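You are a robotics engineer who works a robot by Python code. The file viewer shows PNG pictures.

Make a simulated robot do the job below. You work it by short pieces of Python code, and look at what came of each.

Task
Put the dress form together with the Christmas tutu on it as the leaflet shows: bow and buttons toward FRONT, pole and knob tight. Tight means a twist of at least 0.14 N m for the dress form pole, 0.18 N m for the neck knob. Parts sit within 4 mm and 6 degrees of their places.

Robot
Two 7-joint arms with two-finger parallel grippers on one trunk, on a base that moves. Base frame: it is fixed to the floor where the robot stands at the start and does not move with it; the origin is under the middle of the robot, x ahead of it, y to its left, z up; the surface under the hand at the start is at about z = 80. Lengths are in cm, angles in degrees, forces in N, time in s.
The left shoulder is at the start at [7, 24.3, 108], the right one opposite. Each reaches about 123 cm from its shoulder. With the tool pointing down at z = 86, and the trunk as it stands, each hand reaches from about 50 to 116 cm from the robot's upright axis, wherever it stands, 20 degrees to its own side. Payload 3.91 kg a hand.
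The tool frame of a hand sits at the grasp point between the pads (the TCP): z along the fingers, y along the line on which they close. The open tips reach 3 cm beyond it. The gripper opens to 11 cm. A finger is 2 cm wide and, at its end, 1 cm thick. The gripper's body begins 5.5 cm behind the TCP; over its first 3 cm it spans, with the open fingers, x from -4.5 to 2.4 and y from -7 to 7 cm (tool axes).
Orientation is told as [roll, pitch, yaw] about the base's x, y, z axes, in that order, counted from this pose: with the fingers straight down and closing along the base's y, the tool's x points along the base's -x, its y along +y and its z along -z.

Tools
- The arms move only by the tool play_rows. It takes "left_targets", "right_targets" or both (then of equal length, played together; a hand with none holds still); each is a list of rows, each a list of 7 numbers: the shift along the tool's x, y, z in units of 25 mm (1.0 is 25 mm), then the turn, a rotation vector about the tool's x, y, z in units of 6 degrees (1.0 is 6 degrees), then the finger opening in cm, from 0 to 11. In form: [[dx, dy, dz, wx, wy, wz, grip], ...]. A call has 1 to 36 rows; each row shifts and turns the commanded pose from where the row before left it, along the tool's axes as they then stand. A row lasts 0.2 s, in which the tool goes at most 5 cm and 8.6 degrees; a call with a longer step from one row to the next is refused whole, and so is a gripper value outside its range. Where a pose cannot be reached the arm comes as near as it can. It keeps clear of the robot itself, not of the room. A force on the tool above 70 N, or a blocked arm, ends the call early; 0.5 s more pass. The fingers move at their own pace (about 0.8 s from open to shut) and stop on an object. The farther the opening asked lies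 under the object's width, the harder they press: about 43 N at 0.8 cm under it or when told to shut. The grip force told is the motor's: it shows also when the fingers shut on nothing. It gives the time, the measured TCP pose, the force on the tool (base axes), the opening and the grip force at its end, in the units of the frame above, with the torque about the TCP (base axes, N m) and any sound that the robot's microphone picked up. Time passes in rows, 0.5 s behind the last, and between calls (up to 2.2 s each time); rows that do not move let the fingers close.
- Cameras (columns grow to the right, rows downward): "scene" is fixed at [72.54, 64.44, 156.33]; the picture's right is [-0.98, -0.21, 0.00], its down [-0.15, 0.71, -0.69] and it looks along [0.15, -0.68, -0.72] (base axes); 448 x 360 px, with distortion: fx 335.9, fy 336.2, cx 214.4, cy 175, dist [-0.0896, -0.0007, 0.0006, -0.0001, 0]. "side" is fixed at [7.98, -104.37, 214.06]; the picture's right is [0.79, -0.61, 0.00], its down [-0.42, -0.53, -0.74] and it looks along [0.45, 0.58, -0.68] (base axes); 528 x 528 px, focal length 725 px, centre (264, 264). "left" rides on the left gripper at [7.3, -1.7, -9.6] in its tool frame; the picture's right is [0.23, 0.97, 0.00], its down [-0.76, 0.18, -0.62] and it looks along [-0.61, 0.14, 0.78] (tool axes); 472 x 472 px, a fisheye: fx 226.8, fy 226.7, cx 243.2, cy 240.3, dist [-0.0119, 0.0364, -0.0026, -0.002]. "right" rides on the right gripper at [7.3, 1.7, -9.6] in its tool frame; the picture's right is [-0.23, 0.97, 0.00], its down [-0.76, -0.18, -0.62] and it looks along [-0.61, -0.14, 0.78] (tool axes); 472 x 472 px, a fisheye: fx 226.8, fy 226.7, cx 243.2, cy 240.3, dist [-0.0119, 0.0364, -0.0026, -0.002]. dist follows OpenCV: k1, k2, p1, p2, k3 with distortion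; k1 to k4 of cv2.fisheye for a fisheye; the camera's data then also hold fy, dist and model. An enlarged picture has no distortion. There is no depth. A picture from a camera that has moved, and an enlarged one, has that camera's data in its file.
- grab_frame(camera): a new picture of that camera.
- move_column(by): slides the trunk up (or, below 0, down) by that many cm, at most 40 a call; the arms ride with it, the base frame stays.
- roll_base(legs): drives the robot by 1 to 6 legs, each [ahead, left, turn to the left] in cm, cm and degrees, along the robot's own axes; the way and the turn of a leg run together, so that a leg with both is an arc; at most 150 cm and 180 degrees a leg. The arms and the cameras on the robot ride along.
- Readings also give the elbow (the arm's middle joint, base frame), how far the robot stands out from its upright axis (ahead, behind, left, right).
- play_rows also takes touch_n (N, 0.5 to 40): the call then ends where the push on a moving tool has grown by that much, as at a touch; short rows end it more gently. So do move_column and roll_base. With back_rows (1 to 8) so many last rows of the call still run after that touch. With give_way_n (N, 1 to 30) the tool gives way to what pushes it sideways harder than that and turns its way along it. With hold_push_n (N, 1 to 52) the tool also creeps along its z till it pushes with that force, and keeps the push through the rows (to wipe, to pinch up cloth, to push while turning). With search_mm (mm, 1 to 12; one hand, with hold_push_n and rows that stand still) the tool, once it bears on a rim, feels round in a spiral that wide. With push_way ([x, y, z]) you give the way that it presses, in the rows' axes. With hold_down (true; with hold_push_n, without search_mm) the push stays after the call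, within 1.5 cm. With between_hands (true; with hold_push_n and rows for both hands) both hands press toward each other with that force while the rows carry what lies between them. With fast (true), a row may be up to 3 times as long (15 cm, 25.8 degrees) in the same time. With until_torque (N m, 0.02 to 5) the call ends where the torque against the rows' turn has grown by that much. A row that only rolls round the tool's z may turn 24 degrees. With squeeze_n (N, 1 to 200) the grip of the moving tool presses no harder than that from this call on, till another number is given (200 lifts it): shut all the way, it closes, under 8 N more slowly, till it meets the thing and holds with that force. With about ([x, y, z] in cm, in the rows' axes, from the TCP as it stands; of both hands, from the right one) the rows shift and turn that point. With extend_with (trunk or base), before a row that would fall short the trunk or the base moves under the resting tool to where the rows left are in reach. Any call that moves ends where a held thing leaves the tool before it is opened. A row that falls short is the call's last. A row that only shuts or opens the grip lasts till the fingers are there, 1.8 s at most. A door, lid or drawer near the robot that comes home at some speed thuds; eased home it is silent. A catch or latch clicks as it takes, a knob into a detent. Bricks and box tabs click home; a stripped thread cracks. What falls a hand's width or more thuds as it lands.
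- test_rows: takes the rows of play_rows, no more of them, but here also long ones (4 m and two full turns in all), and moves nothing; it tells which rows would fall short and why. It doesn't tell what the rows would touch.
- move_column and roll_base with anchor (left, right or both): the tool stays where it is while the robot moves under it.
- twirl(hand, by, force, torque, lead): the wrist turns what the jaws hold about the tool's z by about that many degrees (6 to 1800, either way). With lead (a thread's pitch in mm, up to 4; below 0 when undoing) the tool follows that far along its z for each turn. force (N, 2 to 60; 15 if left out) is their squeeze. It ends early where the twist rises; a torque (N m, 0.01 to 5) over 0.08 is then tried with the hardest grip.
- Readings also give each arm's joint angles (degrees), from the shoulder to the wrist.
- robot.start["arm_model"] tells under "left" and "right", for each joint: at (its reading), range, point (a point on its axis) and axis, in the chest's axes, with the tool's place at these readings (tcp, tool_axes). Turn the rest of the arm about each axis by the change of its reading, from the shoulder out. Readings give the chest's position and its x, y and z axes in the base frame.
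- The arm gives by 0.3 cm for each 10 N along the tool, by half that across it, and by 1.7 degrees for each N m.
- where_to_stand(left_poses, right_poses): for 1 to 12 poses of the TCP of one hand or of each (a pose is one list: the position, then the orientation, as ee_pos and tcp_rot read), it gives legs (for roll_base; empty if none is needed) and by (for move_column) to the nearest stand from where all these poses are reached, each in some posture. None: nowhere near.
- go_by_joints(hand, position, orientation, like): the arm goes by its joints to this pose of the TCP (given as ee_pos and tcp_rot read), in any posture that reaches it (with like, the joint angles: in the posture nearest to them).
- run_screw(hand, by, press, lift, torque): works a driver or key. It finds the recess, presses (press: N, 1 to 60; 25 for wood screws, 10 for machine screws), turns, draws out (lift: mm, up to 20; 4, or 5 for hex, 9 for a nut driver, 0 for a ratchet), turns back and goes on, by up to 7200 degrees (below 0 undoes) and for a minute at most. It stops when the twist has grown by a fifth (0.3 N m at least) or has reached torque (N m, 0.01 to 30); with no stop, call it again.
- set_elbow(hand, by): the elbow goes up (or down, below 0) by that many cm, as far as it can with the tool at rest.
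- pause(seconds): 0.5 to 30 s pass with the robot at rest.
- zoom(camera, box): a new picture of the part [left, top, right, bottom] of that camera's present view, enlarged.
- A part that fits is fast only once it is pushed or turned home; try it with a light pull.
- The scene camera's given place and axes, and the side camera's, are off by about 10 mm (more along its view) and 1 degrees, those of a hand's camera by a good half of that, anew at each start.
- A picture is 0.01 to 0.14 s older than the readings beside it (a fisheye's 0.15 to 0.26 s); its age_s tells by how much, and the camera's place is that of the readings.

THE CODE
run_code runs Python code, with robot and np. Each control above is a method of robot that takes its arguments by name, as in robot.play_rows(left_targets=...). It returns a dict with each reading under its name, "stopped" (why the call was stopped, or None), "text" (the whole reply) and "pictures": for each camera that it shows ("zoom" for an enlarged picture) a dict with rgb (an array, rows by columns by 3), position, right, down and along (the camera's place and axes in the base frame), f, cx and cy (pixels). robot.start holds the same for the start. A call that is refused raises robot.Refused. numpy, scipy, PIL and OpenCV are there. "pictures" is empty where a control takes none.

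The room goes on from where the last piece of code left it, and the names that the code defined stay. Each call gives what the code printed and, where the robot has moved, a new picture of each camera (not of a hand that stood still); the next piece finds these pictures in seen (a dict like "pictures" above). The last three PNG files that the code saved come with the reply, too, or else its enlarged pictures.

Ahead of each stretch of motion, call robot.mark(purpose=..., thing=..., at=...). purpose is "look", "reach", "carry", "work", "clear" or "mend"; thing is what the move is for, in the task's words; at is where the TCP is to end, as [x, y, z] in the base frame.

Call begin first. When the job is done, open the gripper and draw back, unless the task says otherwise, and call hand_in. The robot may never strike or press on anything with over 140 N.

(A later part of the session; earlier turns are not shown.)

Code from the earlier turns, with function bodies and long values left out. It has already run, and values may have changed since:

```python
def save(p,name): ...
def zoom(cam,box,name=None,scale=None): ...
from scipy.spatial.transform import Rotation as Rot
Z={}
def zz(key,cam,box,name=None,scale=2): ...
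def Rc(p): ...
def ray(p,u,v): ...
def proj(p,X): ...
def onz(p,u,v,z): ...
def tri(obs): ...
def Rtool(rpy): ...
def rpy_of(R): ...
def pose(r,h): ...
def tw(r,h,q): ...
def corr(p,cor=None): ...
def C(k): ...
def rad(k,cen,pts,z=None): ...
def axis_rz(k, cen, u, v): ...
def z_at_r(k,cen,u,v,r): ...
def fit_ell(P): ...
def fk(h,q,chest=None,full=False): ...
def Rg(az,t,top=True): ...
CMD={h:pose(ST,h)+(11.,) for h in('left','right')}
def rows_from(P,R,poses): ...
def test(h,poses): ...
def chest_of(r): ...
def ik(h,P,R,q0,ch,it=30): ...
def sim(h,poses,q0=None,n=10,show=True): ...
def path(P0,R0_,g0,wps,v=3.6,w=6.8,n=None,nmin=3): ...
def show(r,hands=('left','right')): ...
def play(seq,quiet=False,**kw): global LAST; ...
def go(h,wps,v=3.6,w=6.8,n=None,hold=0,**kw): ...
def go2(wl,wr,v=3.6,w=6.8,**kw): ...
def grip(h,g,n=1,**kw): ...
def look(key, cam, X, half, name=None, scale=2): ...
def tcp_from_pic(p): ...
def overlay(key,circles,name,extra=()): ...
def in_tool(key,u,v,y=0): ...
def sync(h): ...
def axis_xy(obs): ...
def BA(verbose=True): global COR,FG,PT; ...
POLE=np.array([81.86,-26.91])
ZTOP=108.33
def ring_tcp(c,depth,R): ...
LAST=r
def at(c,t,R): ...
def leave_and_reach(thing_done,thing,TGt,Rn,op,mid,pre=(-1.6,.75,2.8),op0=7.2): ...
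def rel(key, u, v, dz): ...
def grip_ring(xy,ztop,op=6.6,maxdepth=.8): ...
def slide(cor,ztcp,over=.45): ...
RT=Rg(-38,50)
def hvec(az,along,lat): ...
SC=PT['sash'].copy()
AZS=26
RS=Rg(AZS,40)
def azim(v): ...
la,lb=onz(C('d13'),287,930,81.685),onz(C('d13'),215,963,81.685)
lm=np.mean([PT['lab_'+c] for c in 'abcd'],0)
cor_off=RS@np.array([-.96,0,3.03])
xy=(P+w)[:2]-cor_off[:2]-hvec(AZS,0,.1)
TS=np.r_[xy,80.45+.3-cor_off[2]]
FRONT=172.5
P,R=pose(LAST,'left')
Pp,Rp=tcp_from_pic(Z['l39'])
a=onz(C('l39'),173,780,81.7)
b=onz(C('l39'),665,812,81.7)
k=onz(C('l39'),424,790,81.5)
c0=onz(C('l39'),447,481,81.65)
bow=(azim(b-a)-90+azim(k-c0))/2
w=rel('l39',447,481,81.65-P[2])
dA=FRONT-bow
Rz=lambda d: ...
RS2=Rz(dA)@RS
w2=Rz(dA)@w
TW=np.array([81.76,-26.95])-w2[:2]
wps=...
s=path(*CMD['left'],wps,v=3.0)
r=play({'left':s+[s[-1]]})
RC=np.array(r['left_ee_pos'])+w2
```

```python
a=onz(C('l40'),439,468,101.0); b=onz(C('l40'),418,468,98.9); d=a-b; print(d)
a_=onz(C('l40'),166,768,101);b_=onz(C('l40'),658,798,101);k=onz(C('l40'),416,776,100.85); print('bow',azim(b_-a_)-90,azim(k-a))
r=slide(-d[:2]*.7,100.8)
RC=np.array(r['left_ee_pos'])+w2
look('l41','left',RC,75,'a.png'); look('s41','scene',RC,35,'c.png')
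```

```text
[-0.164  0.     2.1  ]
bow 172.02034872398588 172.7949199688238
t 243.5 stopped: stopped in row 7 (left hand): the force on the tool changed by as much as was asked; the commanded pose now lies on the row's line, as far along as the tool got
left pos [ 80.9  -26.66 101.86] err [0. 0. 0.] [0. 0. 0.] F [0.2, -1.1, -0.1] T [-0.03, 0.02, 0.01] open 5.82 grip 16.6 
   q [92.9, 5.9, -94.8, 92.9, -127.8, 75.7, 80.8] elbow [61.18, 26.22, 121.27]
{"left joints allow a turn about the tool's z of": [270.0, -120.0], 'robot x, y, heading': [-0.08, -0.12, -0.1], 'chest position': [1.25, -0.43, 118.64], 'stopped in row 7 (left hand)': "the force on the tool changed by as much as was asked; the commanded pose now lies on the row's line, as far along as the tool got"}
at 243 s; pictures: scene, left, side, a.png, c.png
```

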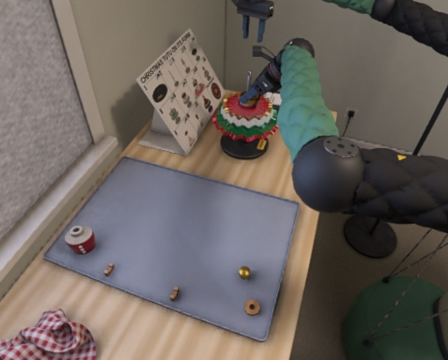

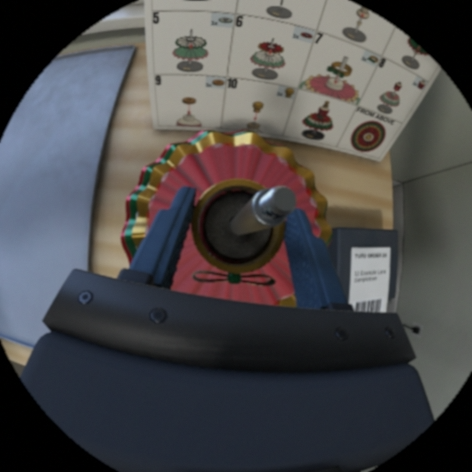

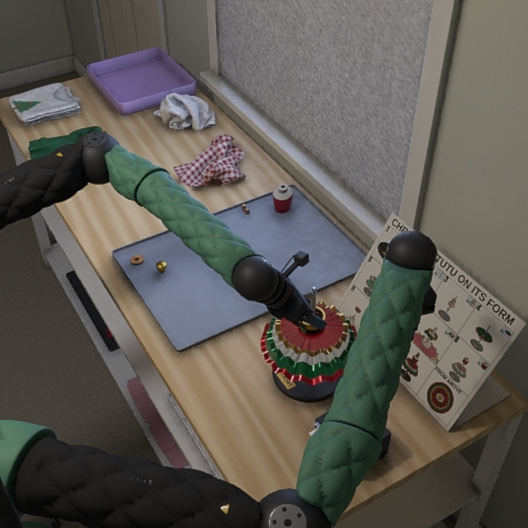

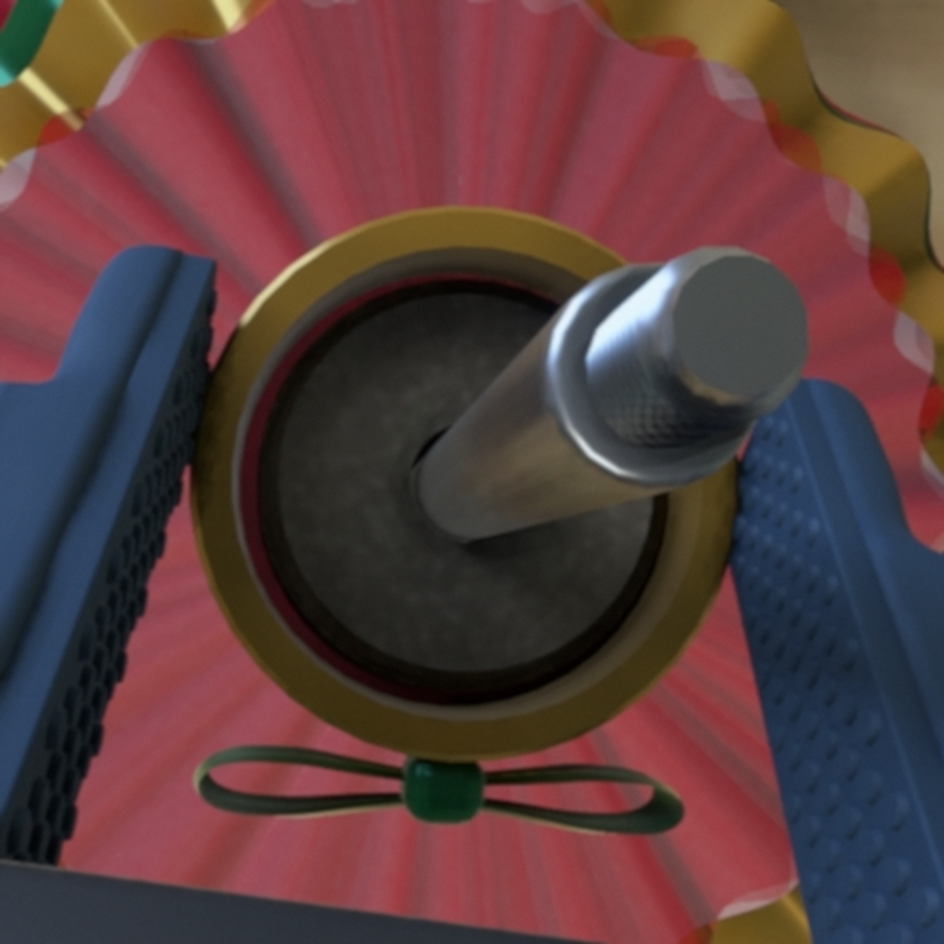

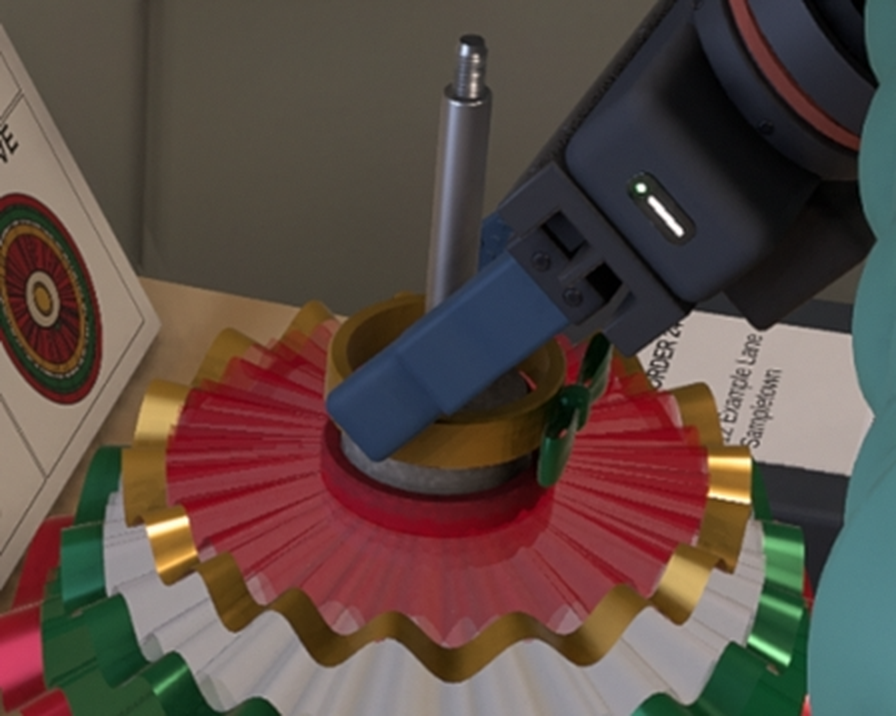

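```python
a=onz(C('l41'),466,482,99.72); b=onz(C('l41'),467,483,98.9); d=a-b; print(d)
sync('left'); P,R,g=CMD['left']
s=[(P+[-d[0]*.8,-d[1]*.8,-x],R,0) for x in np.cumsum([0,.15,.2,.25,.2,.15,.12,.12,.12,.12,.12])]
r=play({'left':s},touch_n=3)
RC=np.array(r['left_ee_pos'])+w2
look('l42','left',RC,75,'a.png'); look('s42','scene',RC,35,'c.png')
```

```text
[-0.047  0.113  0.82 ]
t 245.9 stopped: stopped in row 9 (left hand): the force on the tool changed by as much as was asked; the commanded pose now lies on the row's line, as far along as the tool got
left pos [ 80.81 -26.76 100.9 ] err [0. 0. 0.] [0. 0. 0.] F [0.7, -0.1, 0.6] T [0.04, -0.01, 0.01] open 5.81 grip 16.5 
   q [92.2, 5.7, -95.2, 92.7, -128.5, 75.4, 81.1] elbow [61.43, 25.9, 120.37]
{"left joints allow a turn about the tool's z of": [270.0, -120.0], 'robot x, y, heading': [-0.08, -0.12, -0.1], 'chest position': [1.26, -0.43, 118.63], 'stopped in row 9 (left hand)': "the force on the tool changed by as much as was asked; the commanded pose now lies on the row's line, as far along as the tool got"}
at 246 s; pictures: scene, left, side, a.png, c.png
```

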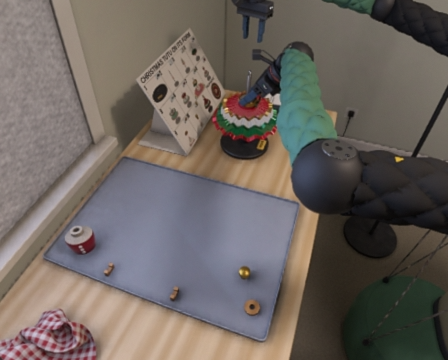

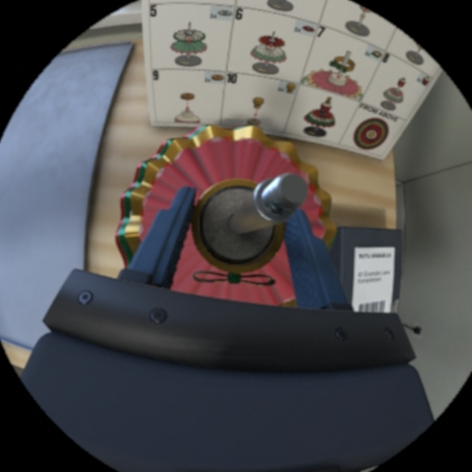

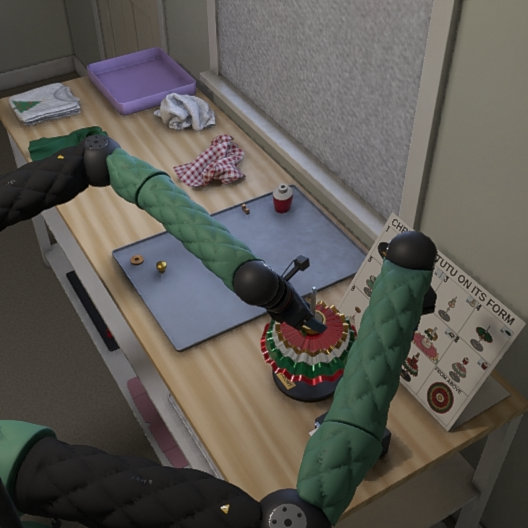

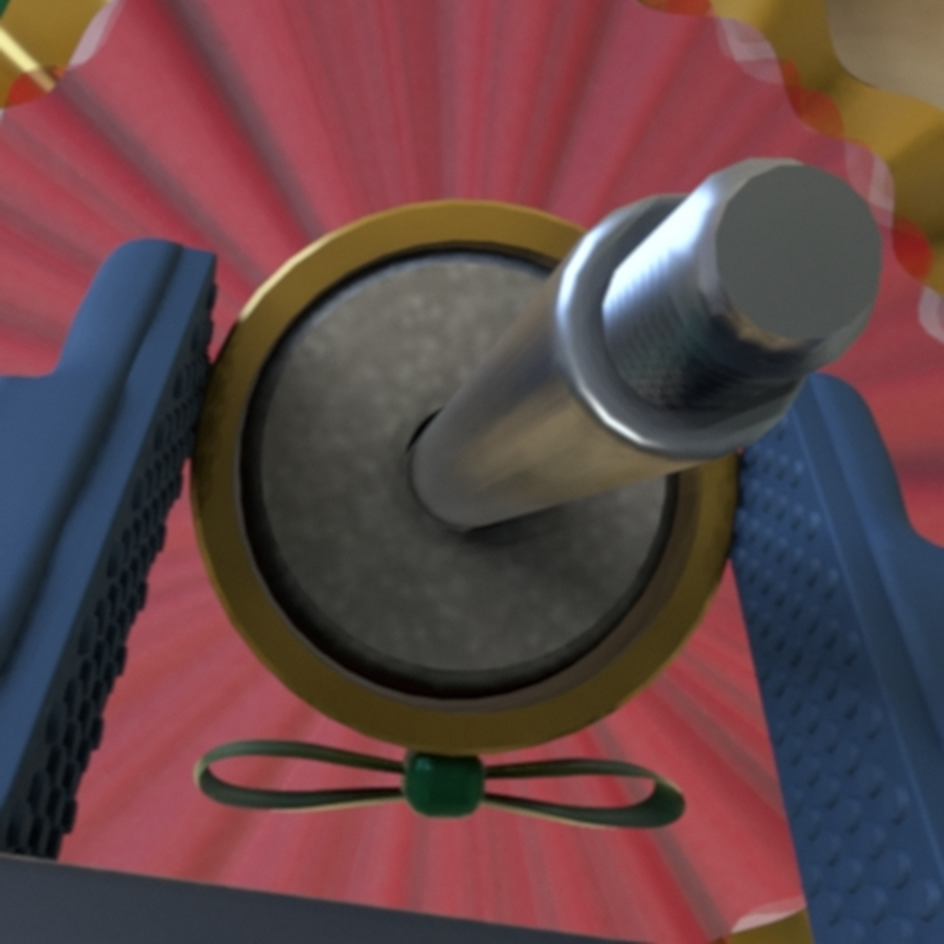

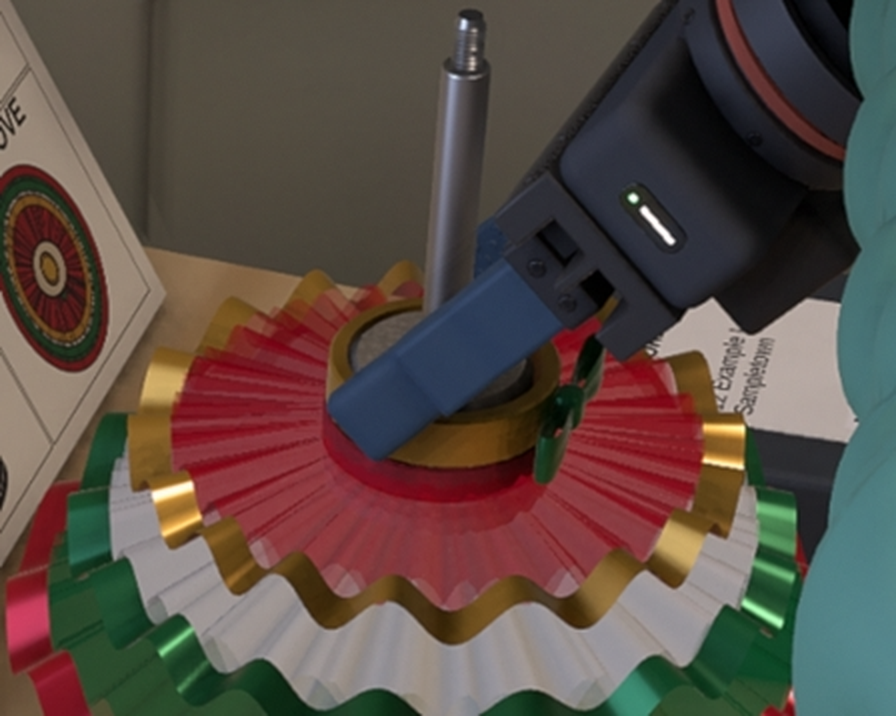

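```python
a=onz(C('l42'),466,476,98.8);a_=onz(C('l42'),194,775,98.8);b_=onz(C('l42'),686,805,98.8);k=onz(C('l42'),444,784,98.65); print('bow',azim(b_-a_)-90,azim(k-a))
BC=PT['bod'].copy()
for s_,l_ in [((217,392),(436,713)),((231,414),(464,780)),((244,435),(491,836))]:
    X,e=tri([(C('s_bod'),*s_),(C('l14'),*l_)]); print(X,e,azim(X-BC),np.linalg.norm((X-BC)[:2]))
AZB=-42; RB=Rg(AZB,35); TB=ring_tcp(BC,1.05,RB)-np.r_[hvec(AZB,.15,0),0]; print(TB)
q=sim('left',[((77,-26,105),RS2),((90,0,102),Rg(-25,38)),(TB+[-3,2.5,5],RB),(TB,RB)])
r=leave_and_reach('sash with the bow','bodice',TB,RB,4.2,[((79,-14,106),Rg(-16,40),7.0),((102,16,99),Rg(-35,36),4.6)],pre=(-1.5,1.3,3.2))
look('l43','left',BC-[0,0,1],70,'a.png'); print(proj(C('l43'),BC))
look('d43','side',BC-[0,0,2],35,'b.png'); print(proj(C('d43'),BC))
look('d44','side',np.r_[POLE,100],45,'c.png')
```

```text
bow 171.92769247397962 172.9170575149627
[115.029  27.329  84.433] [0.0, 0.0] 121.25234394203615 2.9572997797457568
[115.058  27.217  82.957] [0.0, 0.0] 121.91245571701273 2.846770832293439
[115.167  27.055  81.422] [0.02, 0.02] 121.77000844412726 2.651333466131086
[115.744  25.538  89.842]
[ 77. -26. 105.] [  95.    7.  -93.   98. -126.   80.   83.] min|q6| 76 err 0.0 elbow [ 62.  27. 122.]
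[ 90.   0. 102.] [  93.   32.  -94.   99. -117.   59.   51.] min|q6| 59 err 0.0 elbow [ 56.  49. 120.]
[112.7  28.   94.8] [ 84.  31. -86.  51. -79.  55. -28.] min|q6| 50 err 0.01 elbow [ 56.  48. 114.]
[115.7  25.5  89.8] [ 81.  24. -85.  39. -77.  54. -34.] min|q6| 54 err 0.02 elbow [ 59.  42. 111.]
t 252.2 stopped: None
left pos [114.48  26.96  93.09] err [0.24 0.12 0.05] [-0.2  0.2 -0.2] F [-0.1, 1.0, 1.1] T [-0.03, -0.01, -0.02] open 4.22 grip 0.0 
   q [82.8, 27.4, -83.0, 45.1, -80.2, 56.3, -30.2] elbow [56.35, 45.91, 111.95]
{"left joints allow a turn about the tool's z of": [140.0, -210.0], 'robot x, y, heading': [-0.08, -0.12, -0.1], 'chest position': [1.47, -0.18, 117.78]}
[485.093 505.627]
[528.556 447.577]
at 252 s; pictures: scene, left, side, a.png, b.png, c.png
```

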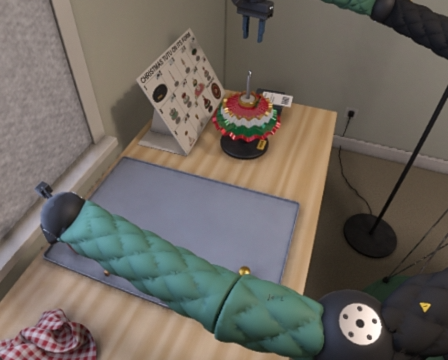

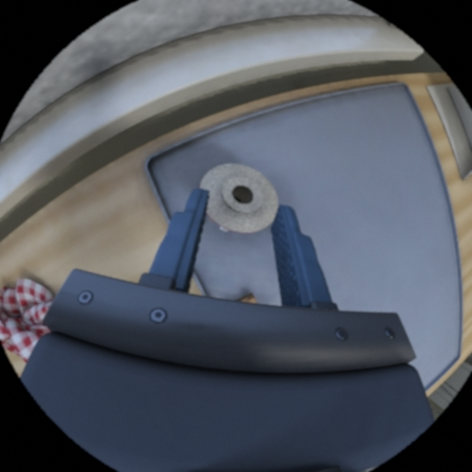

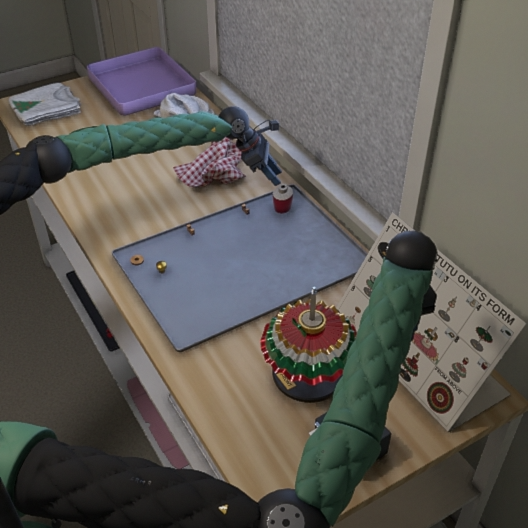

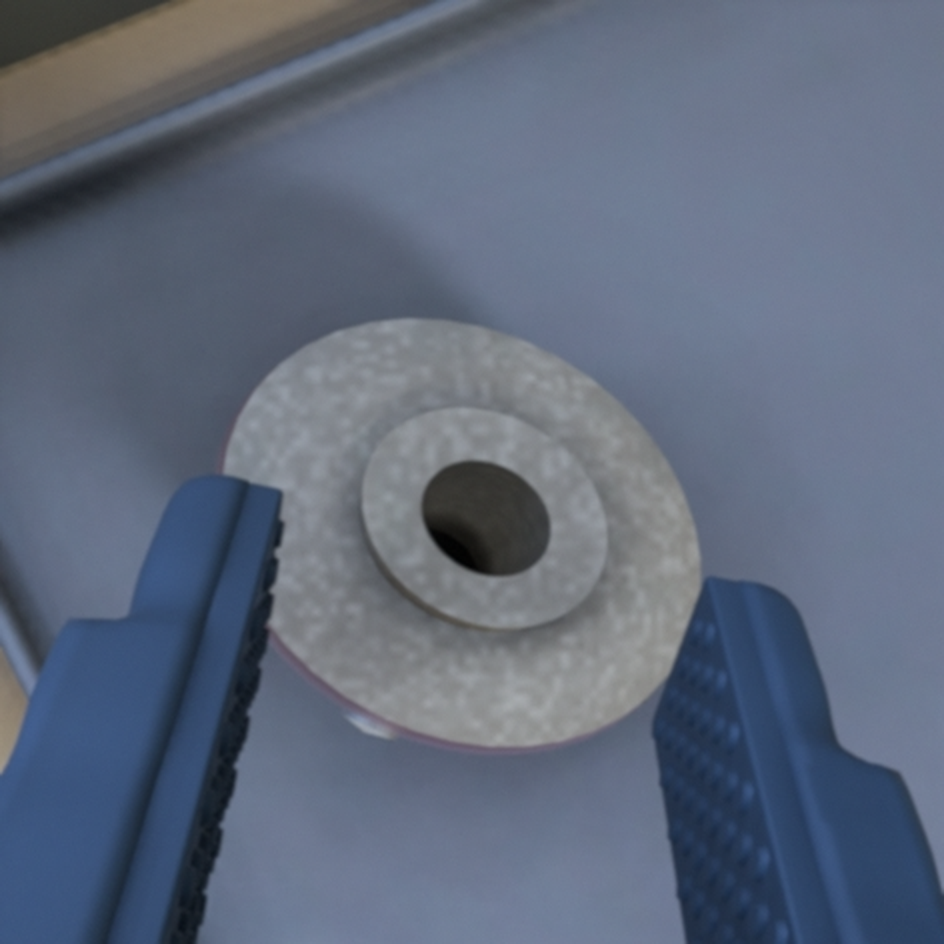

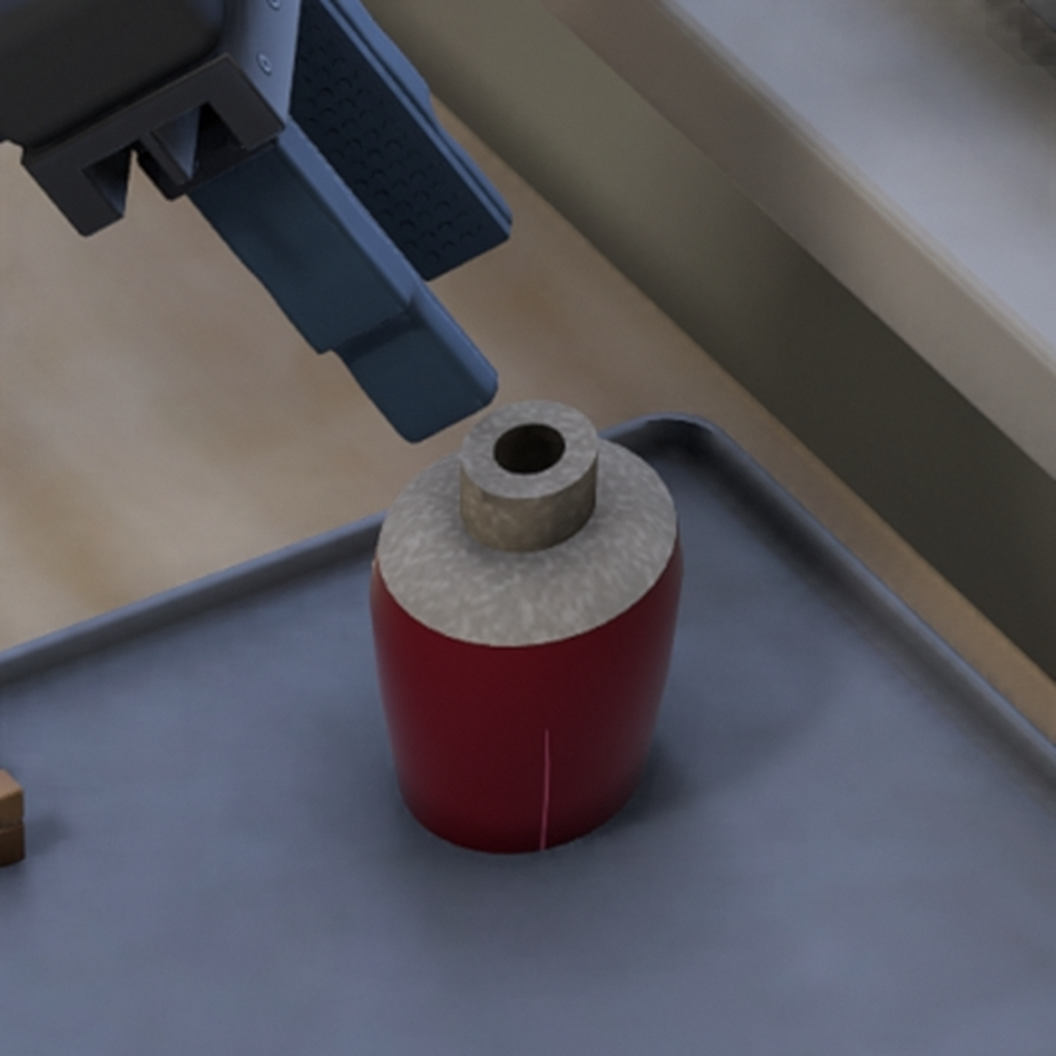

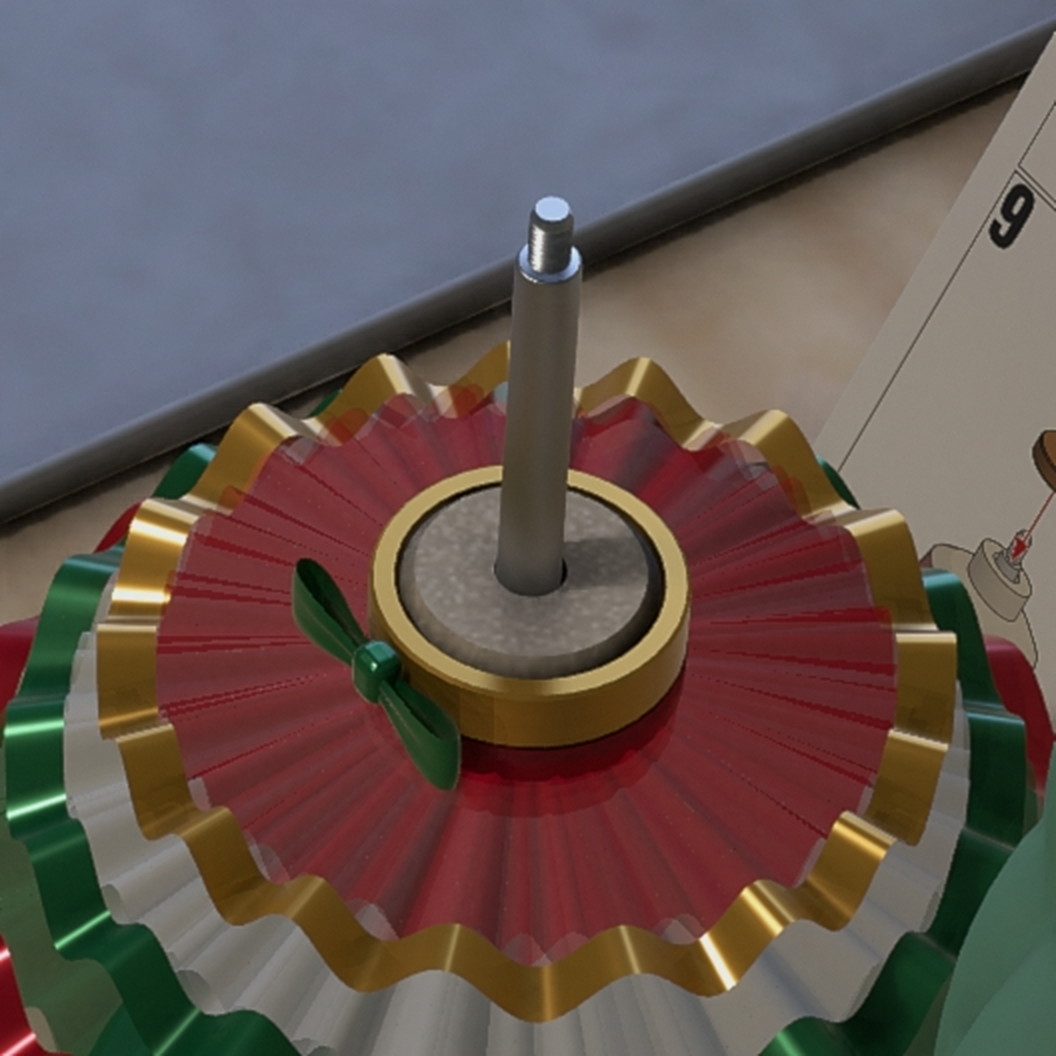

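```python
P,R=pose(LAST,'left')
print(tri([(C('l43'),486,518),(C('d43'),530,448)]))
w=rel('l43',486,518,BC[2]-P[2]); print(P+w,BC)
print('neck',fit_ell([onz(C('l43'),u,v,BC[2]) for u,v in [(362,495),(385,437),(455,407),(540,430),(595,490),(607,540),(580,600),(505,629),(430,605),(380,555)]]))
print('hole',fit_ell([onz(C('l43'),u,v,BC[2]) for u,v in [(422,507),(436,474),(472,461),(520,473),(550,525),(535,563),(498,576),(448,556)]]))
print('shoulder',fit_ell([onz(C('l43'),u,v,85.7) for u,v in [(224,465),(255,392),(320,340),(415,318),(530,343),(625,405),(685,490),(702,570),(665,685),(590,731),(500,747),(400,727),(320,680),(272,630)]]))
X=onz(C('l43'),372,725,84.43); print(azim(X-onz(C('l43'),486,518,BC[2])))
for az in(-52,-58):
    Rb=Rg(az,38); test('left',[(ring_tcp(BC,1.05,Rb),Rb)]); sim('left',[(ring_tcp(BC,1.05,Rb),Rb)])
```

```text
(array([116.501,  24.818,  87.872]), [0.09, 0.09])
[116.69   24.736  87.86 ] [116.563  24.801  87.86 ]
neck (array([116.424,  24.872]), array([1.287, 1.591]), 120.93254852294922)
hole (array([116.422,  24.857]), array([0.678, 0.832]), 122.6693115234375)
shoulder (array([116.414,  24.855]), array([2.823, 3.52 ]), 122.69717407226562)
122.47438772015792
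every row is in reach
[115.9  25.7  89.8] [ 80.  23. -78.  35. -74.  59. -49.] min|q6| 56 err 0.02 elbow [ 59.  41. 109.]
every row is in reach
[116.   25.7  89.8] [ 80.  20. -76.  29. -72.  63. -59.] min|q6| 57 err 0.01 elbow [ 60.  39. 109.]
at 252 s; pictures: scene, side
```

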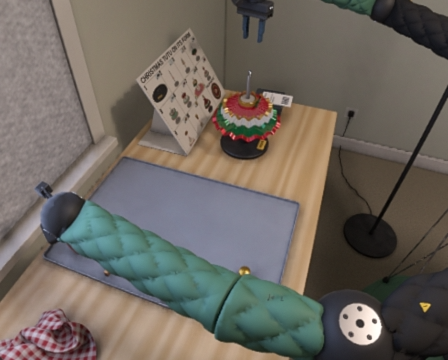

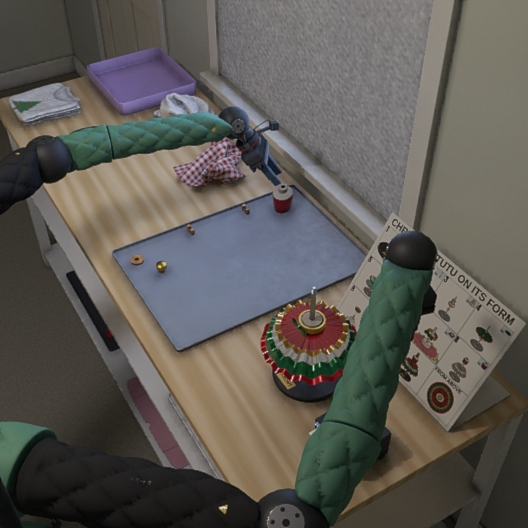

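```python
AZB=-56; RB=Rg(AZB,38); BC=np.array([116.6,24.77,87.86]); TB=ring_tcp(BC,1.05,RB)-np.r_[hvec(AZB,.12,0),0]; print(TB)
sync('left')
r=go('left',[(TB+[-.15,.25,1.5],RB,4.7),(TB,RB,4.6)],v=1.0,w=4,touch_n=3)
look('l45a','left',BC-[0,0,1],70,'c.png')
r=grip('left',0,n=3,squeeze_n=22)
look('l45','left',BC-[0,0,1],70,'a.png'); print(proj(C('l45'),BC))
look('d45','side',BC-[0,0,2],35,'b.png'); print(proj(C('d45'),BC))
```

```text
[115.913  25.789  89.789]
t 254.9 stopped: None
left pos [115.81  25.62  89.81] err [-0.1  -0.17  0.02] [ 0.1  0.1 -0.2] F [-0.1, 0.7, 1.0] T [-0.03, -0.02, -0.01] open 4.55 grip 0.0 
   q [80.0, 20.6, -76.5, 30.4, -72.6, 62.1, -55.9] elbow [58.31, 39.84, 109.46]
{"left joints allow a turn about the tool's z of": [110.0, -230.0], 'robot x, y, heading': [-0.08, -0.12, -0.1], 'chest position': [1.48, -0.22, 117.78]}
t 256.5 stopped: None
left pos [115.67  25.66  89.84] err [-0.24 -0.13  0.05] [ 0.3 -0.   0.2] F [1.0, 1.4, 1.3] T [-0.08, -0.06, 0.01] open 3.1 grip 20.2 
   q [79.9, 21.0, -76.8, 31.4, -72.9, 61.5, -54.9] elbow [58.15, 40.19, 109.55]
{"left joints allow a turn about the tool's z of": [110.0, -230.0], 'robot x, y, heading': [-0.08, -0.12, -0.1], 'chest position': [1.48, -0.22, 117.78]}
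[486.422 484.67 ]
[531.064 447.606]
at 257 s; pictures: scene, left, side, c.png, a.png, b.png
```

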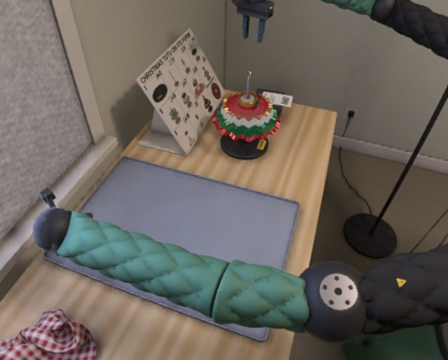

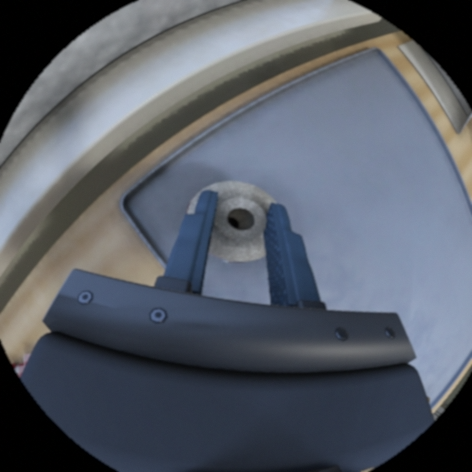

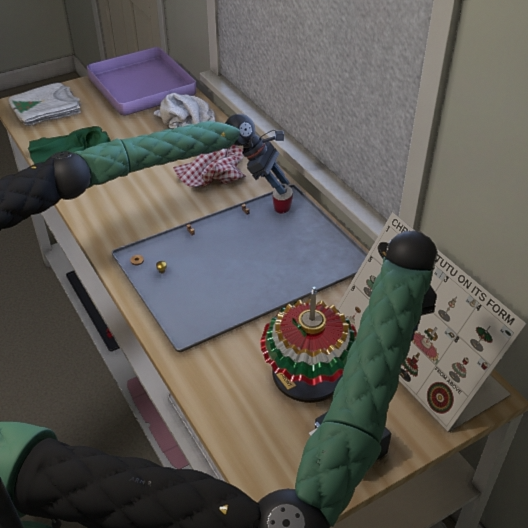

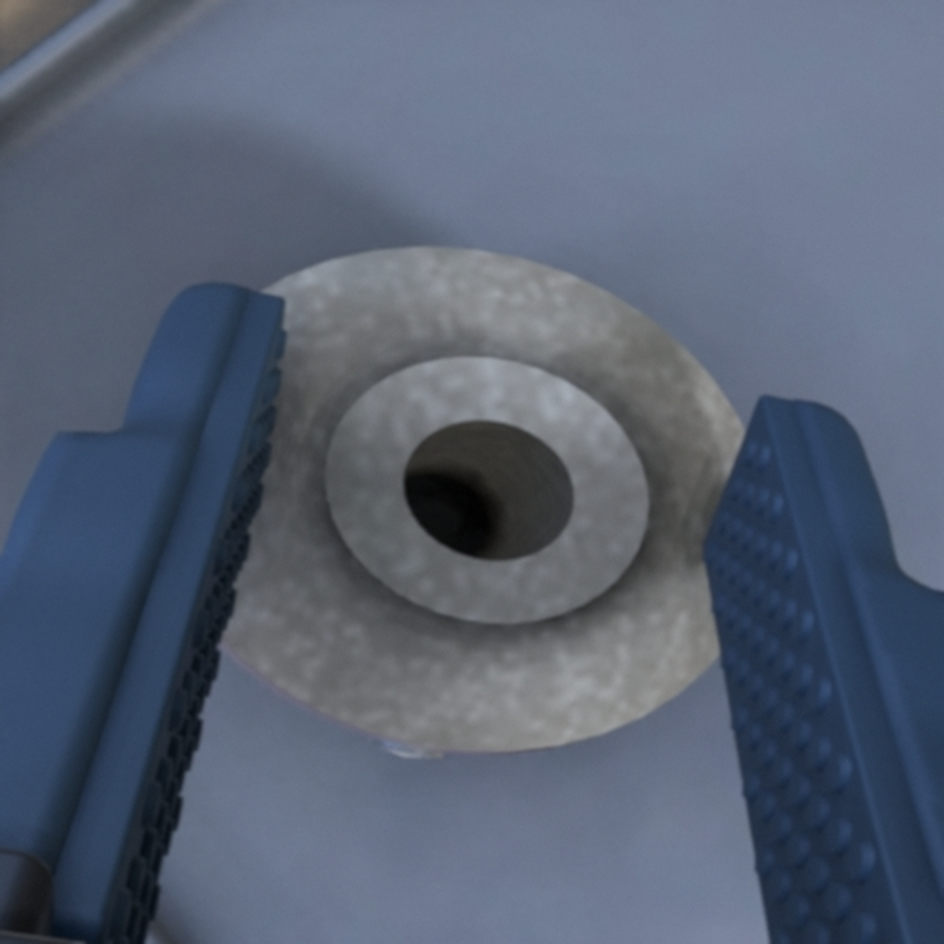

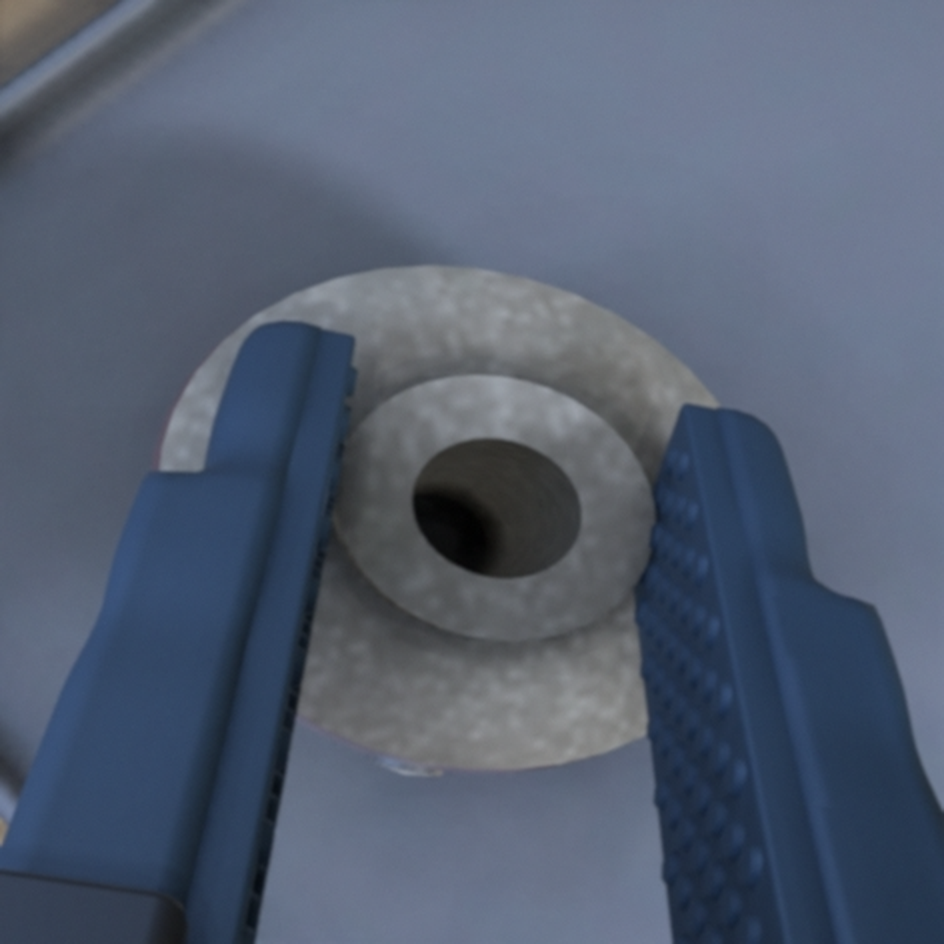

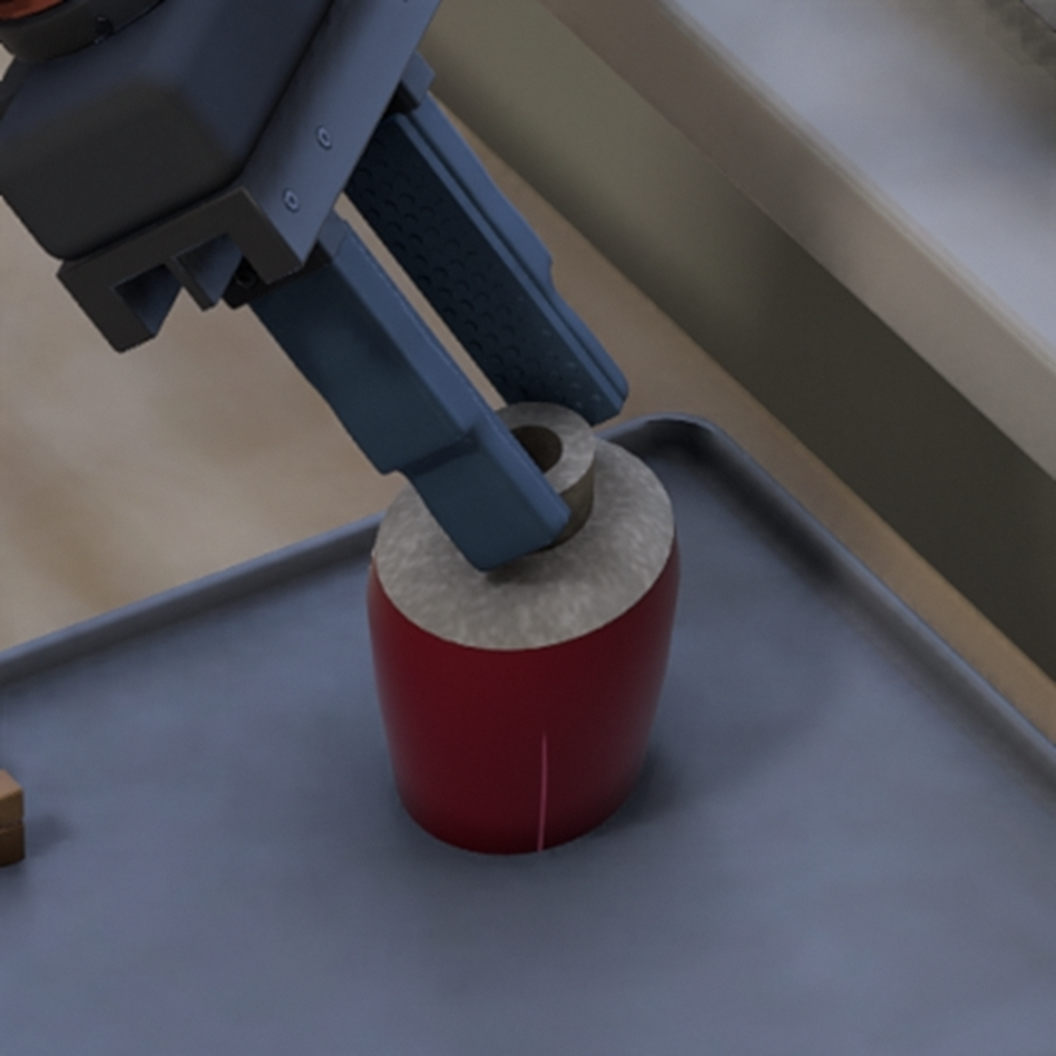

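```python
P,R=pose(LAST,'left')
sh=fit_ell([onz(C('l45'),u,v,85.7) for u,v in [(161,465),(178,400),(240,327),(330,279),(430,265),(530,280),(620,316),(700,385),(647,736),(580,758),(490,769),(400,757),(298,716)]]); print(sh)
c0=onz(C('l45'),497,508,BC[2]); btn=azim(onz(C('l45'),411,767,84.43)-c0); print(btn, fit_ell([onz(C('l45'),u,v,BC[2]) for u,v in [(413,497),(432,458),(485,438),(545,455),(581,512),(560,558),(505,577),(445,557)]]))
w=rel('l45',497,508,BC[2]-P[2]); print(w)
dA=FRONT-122.3; RB2=Rz(dA)@RB; w2=Rz(dA)@w
TW=np.array([81.78,-26.92])-w2[:2]; ZB=ZTOP+1.0+7.41-w[2]; print(TW,ZB)
robot.mark(purpose='carry',thing='bodice',at=[float(TW[0]),float(TW[1]),108.3])
sync('left')
wps=[(P+[-.3,0,4],RB,0),((107,16,105),Rz(dA*.3)@RB,0),((90,-10,118),Rz(dA*.85)@RB,0),((TW[0]+.6,TW[1]+2,ZB+1.2),RB2,0),((*TW,ZB),RB2,0)]
s=path(*CMD['left'],wps,v=3.4); print(len(s), robot.test_rows(left_targets=rows_from(*CMD['left'][:2],s))['text'])
r=play({'left':s+[s[-1]]})
RC=np.array(r['left_ee_pos'])+w2
look('l46','left',RC-[0,0,1],60,'a.png'); look('d46','side',RC-[0,0,5],35,'b.png'); look('s46','scene',RC-[0,0,5],28,'c.png')
for k in('l46','d46','s46'): print(proj(C(k),[RC,RC-[0,0,7.41],np.r_[POLE,ZTOP]]))
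```

```text
(array([116.397,  24.886]), array([2.804, 3.487]), 120.65093994140625)
121.9209235764814 (array([116.368,  24.853]), array([0.668, 0.834]), 121.80986785888672)
[ 0.713 -1.057 -1.98 ]
[ 80.512 -26.791] 118.72
25 every row is in reach
t 262.2 stopped: None
left pos [ 80.52 -26.65 118.46] err [ 0.01  0.14 -0.26] [ 0.1  0.1 -0.1] F [-0.6, 0.3, 0.1] T [0.0, 0.02, 0.03] open 3.09 grip 20.2 
   q [107.8, 4.1, -93.1, 88.7, -110.2, 81.4, 81.5] elbow [58.58, 24.43, 134.75]
{"left joints allow a turn about the tool's z of": [250.0, -120.0], 'robot x, y, heading': [-0.08, -0.12, -0.1], 'chest position': [1.12, -0.5, 117.96]}
[[485.849 483.463]
 [412.17  522.228]
 [417.879 520.016]]
[[547.732 251.325]
 [522.318 648.705]
 [530.054 689.899]]
[[466.598  97.893]
 [433.815 478.269]
 [428.064 510.349]]
at 262 s; pictures: scene, left, side, a.png, b.png, c.png
```

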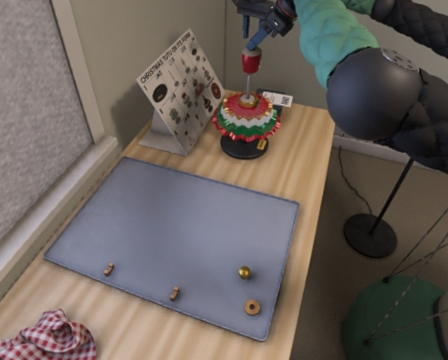

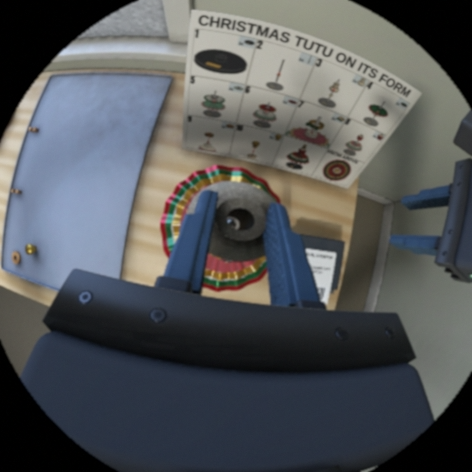

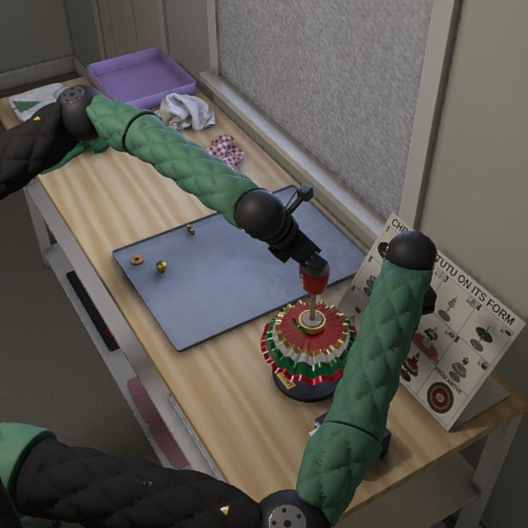

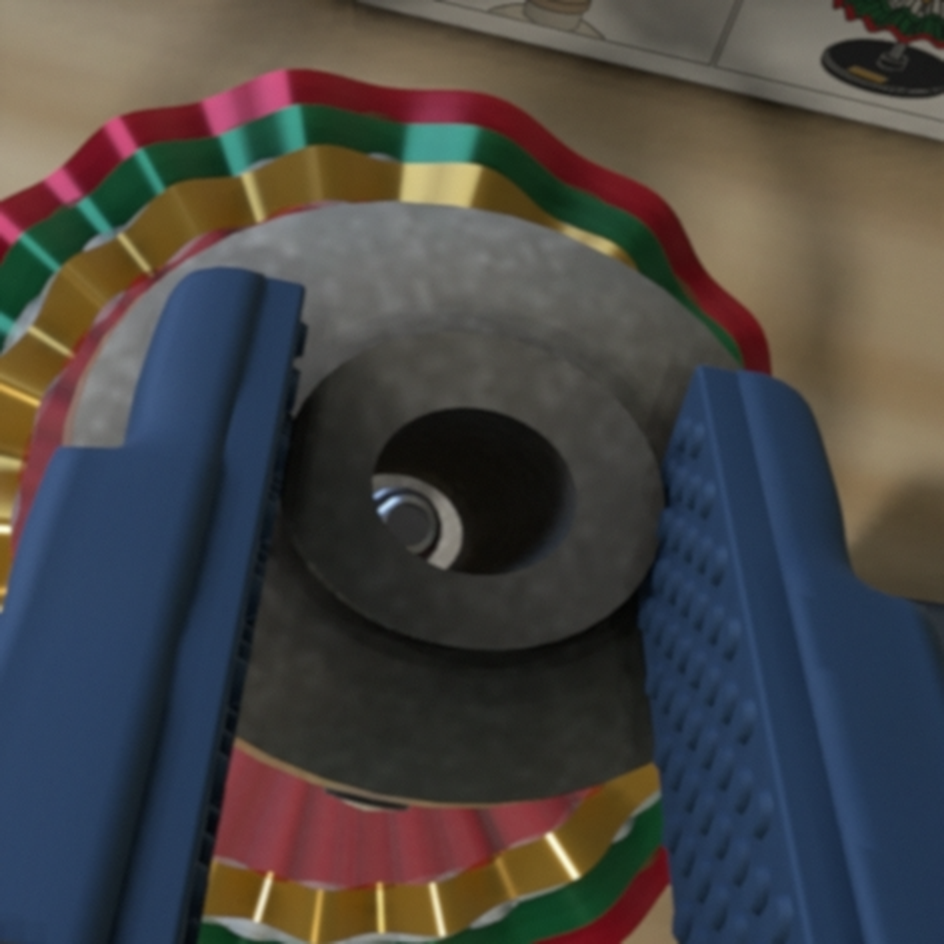

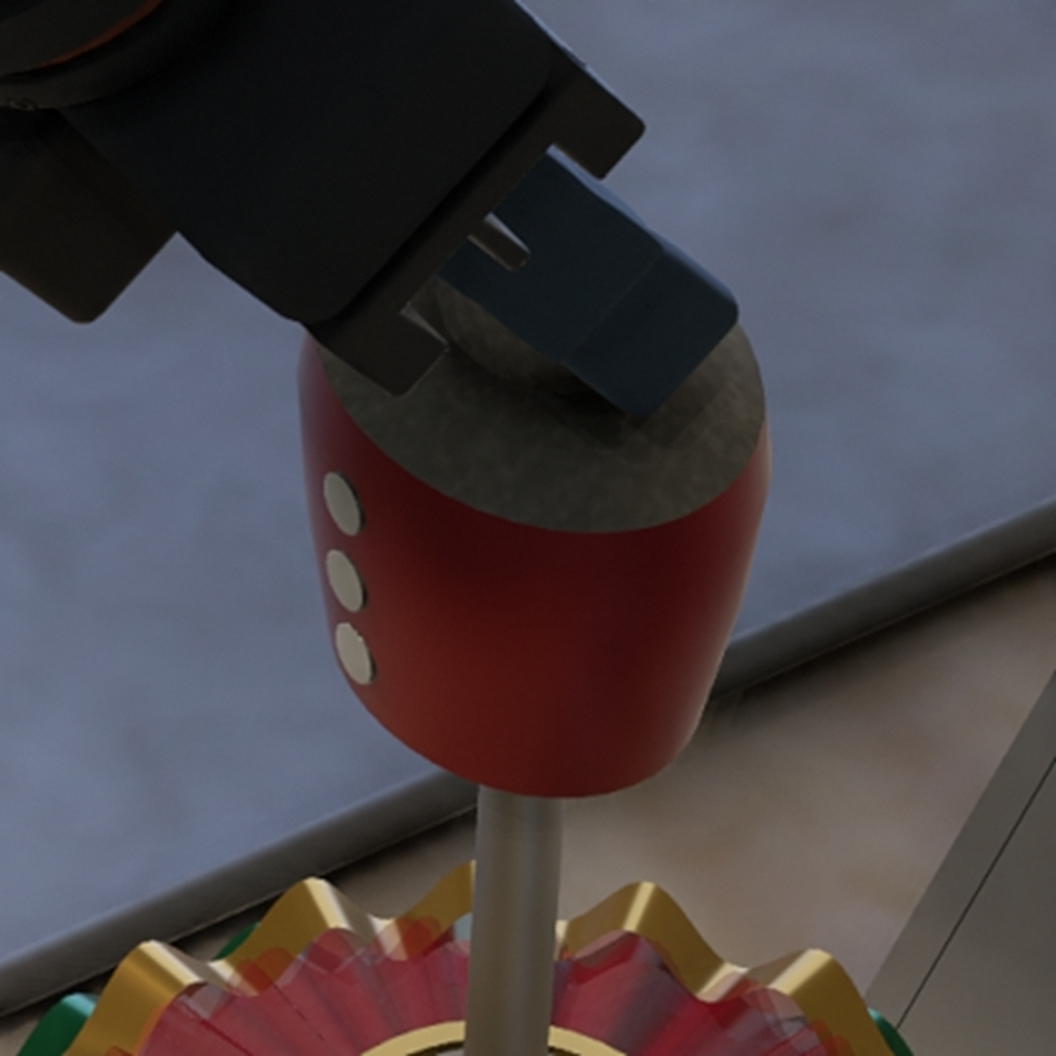

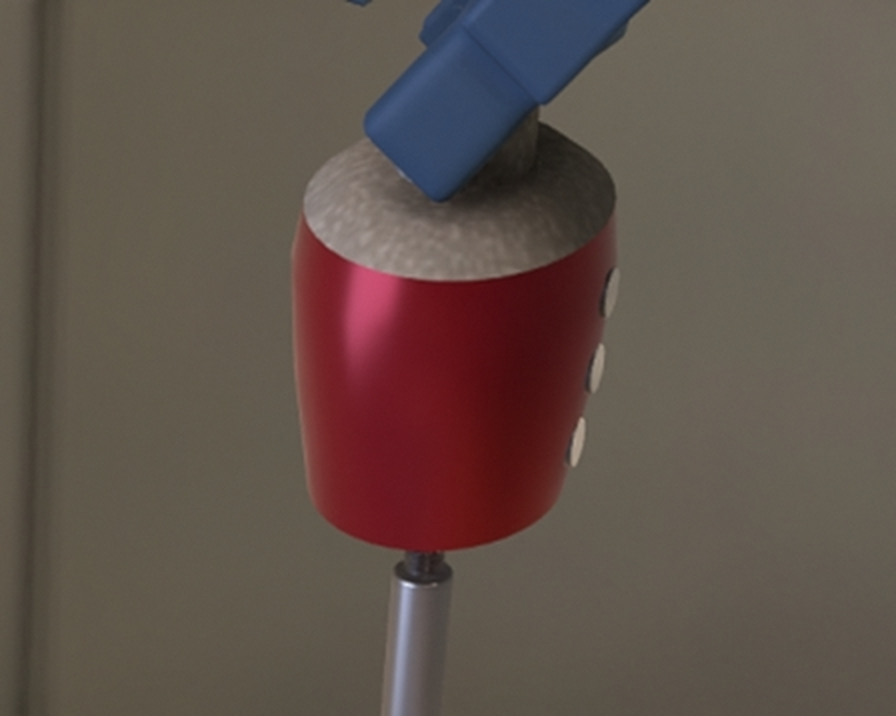

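```python
ax=axis_xy([(C('s46'),436,485),(C('d46'),523,660)]); ax2=axis_xy([(C('s46'),457,240),(C('d46'),535,420)]); pl=axis_xy([(C('s46'),420,630),(C('d46'),516,900)]); print(ax,ax2,pl)
for s_,d_ in [((611,292),(342,503)),((597,368),(345,581)),((577,441),(354,654))]:
    X,e=tri([(C('s46'),*s_),(C('d46'),*d_)]); print(X,e,azim(X[:2]-(ax+ax2)/2+(pl-POLE)))
a=onz(C('l46'),400,525,109.07); b=onz(C('l46'),409,522,ZTOP); print(a-b)
```

```text
[ 81.746 -26.855] [ 81.743 -26.792] [ 81.823 -26.943]
[ 78.761 -26.315 113.34 ] [0.02, 0.02] 171.0703832457978
[ 78.866 -26.336 111.838] [0.02, 0.02] 171.15688429709908
[ 79.085 -26.356 110.343] [0.03, 0.03] 170.86211107671815
[-0.083  0.168  0.74 ]
at 262 s; pictures: none, as the robot has not moved
```

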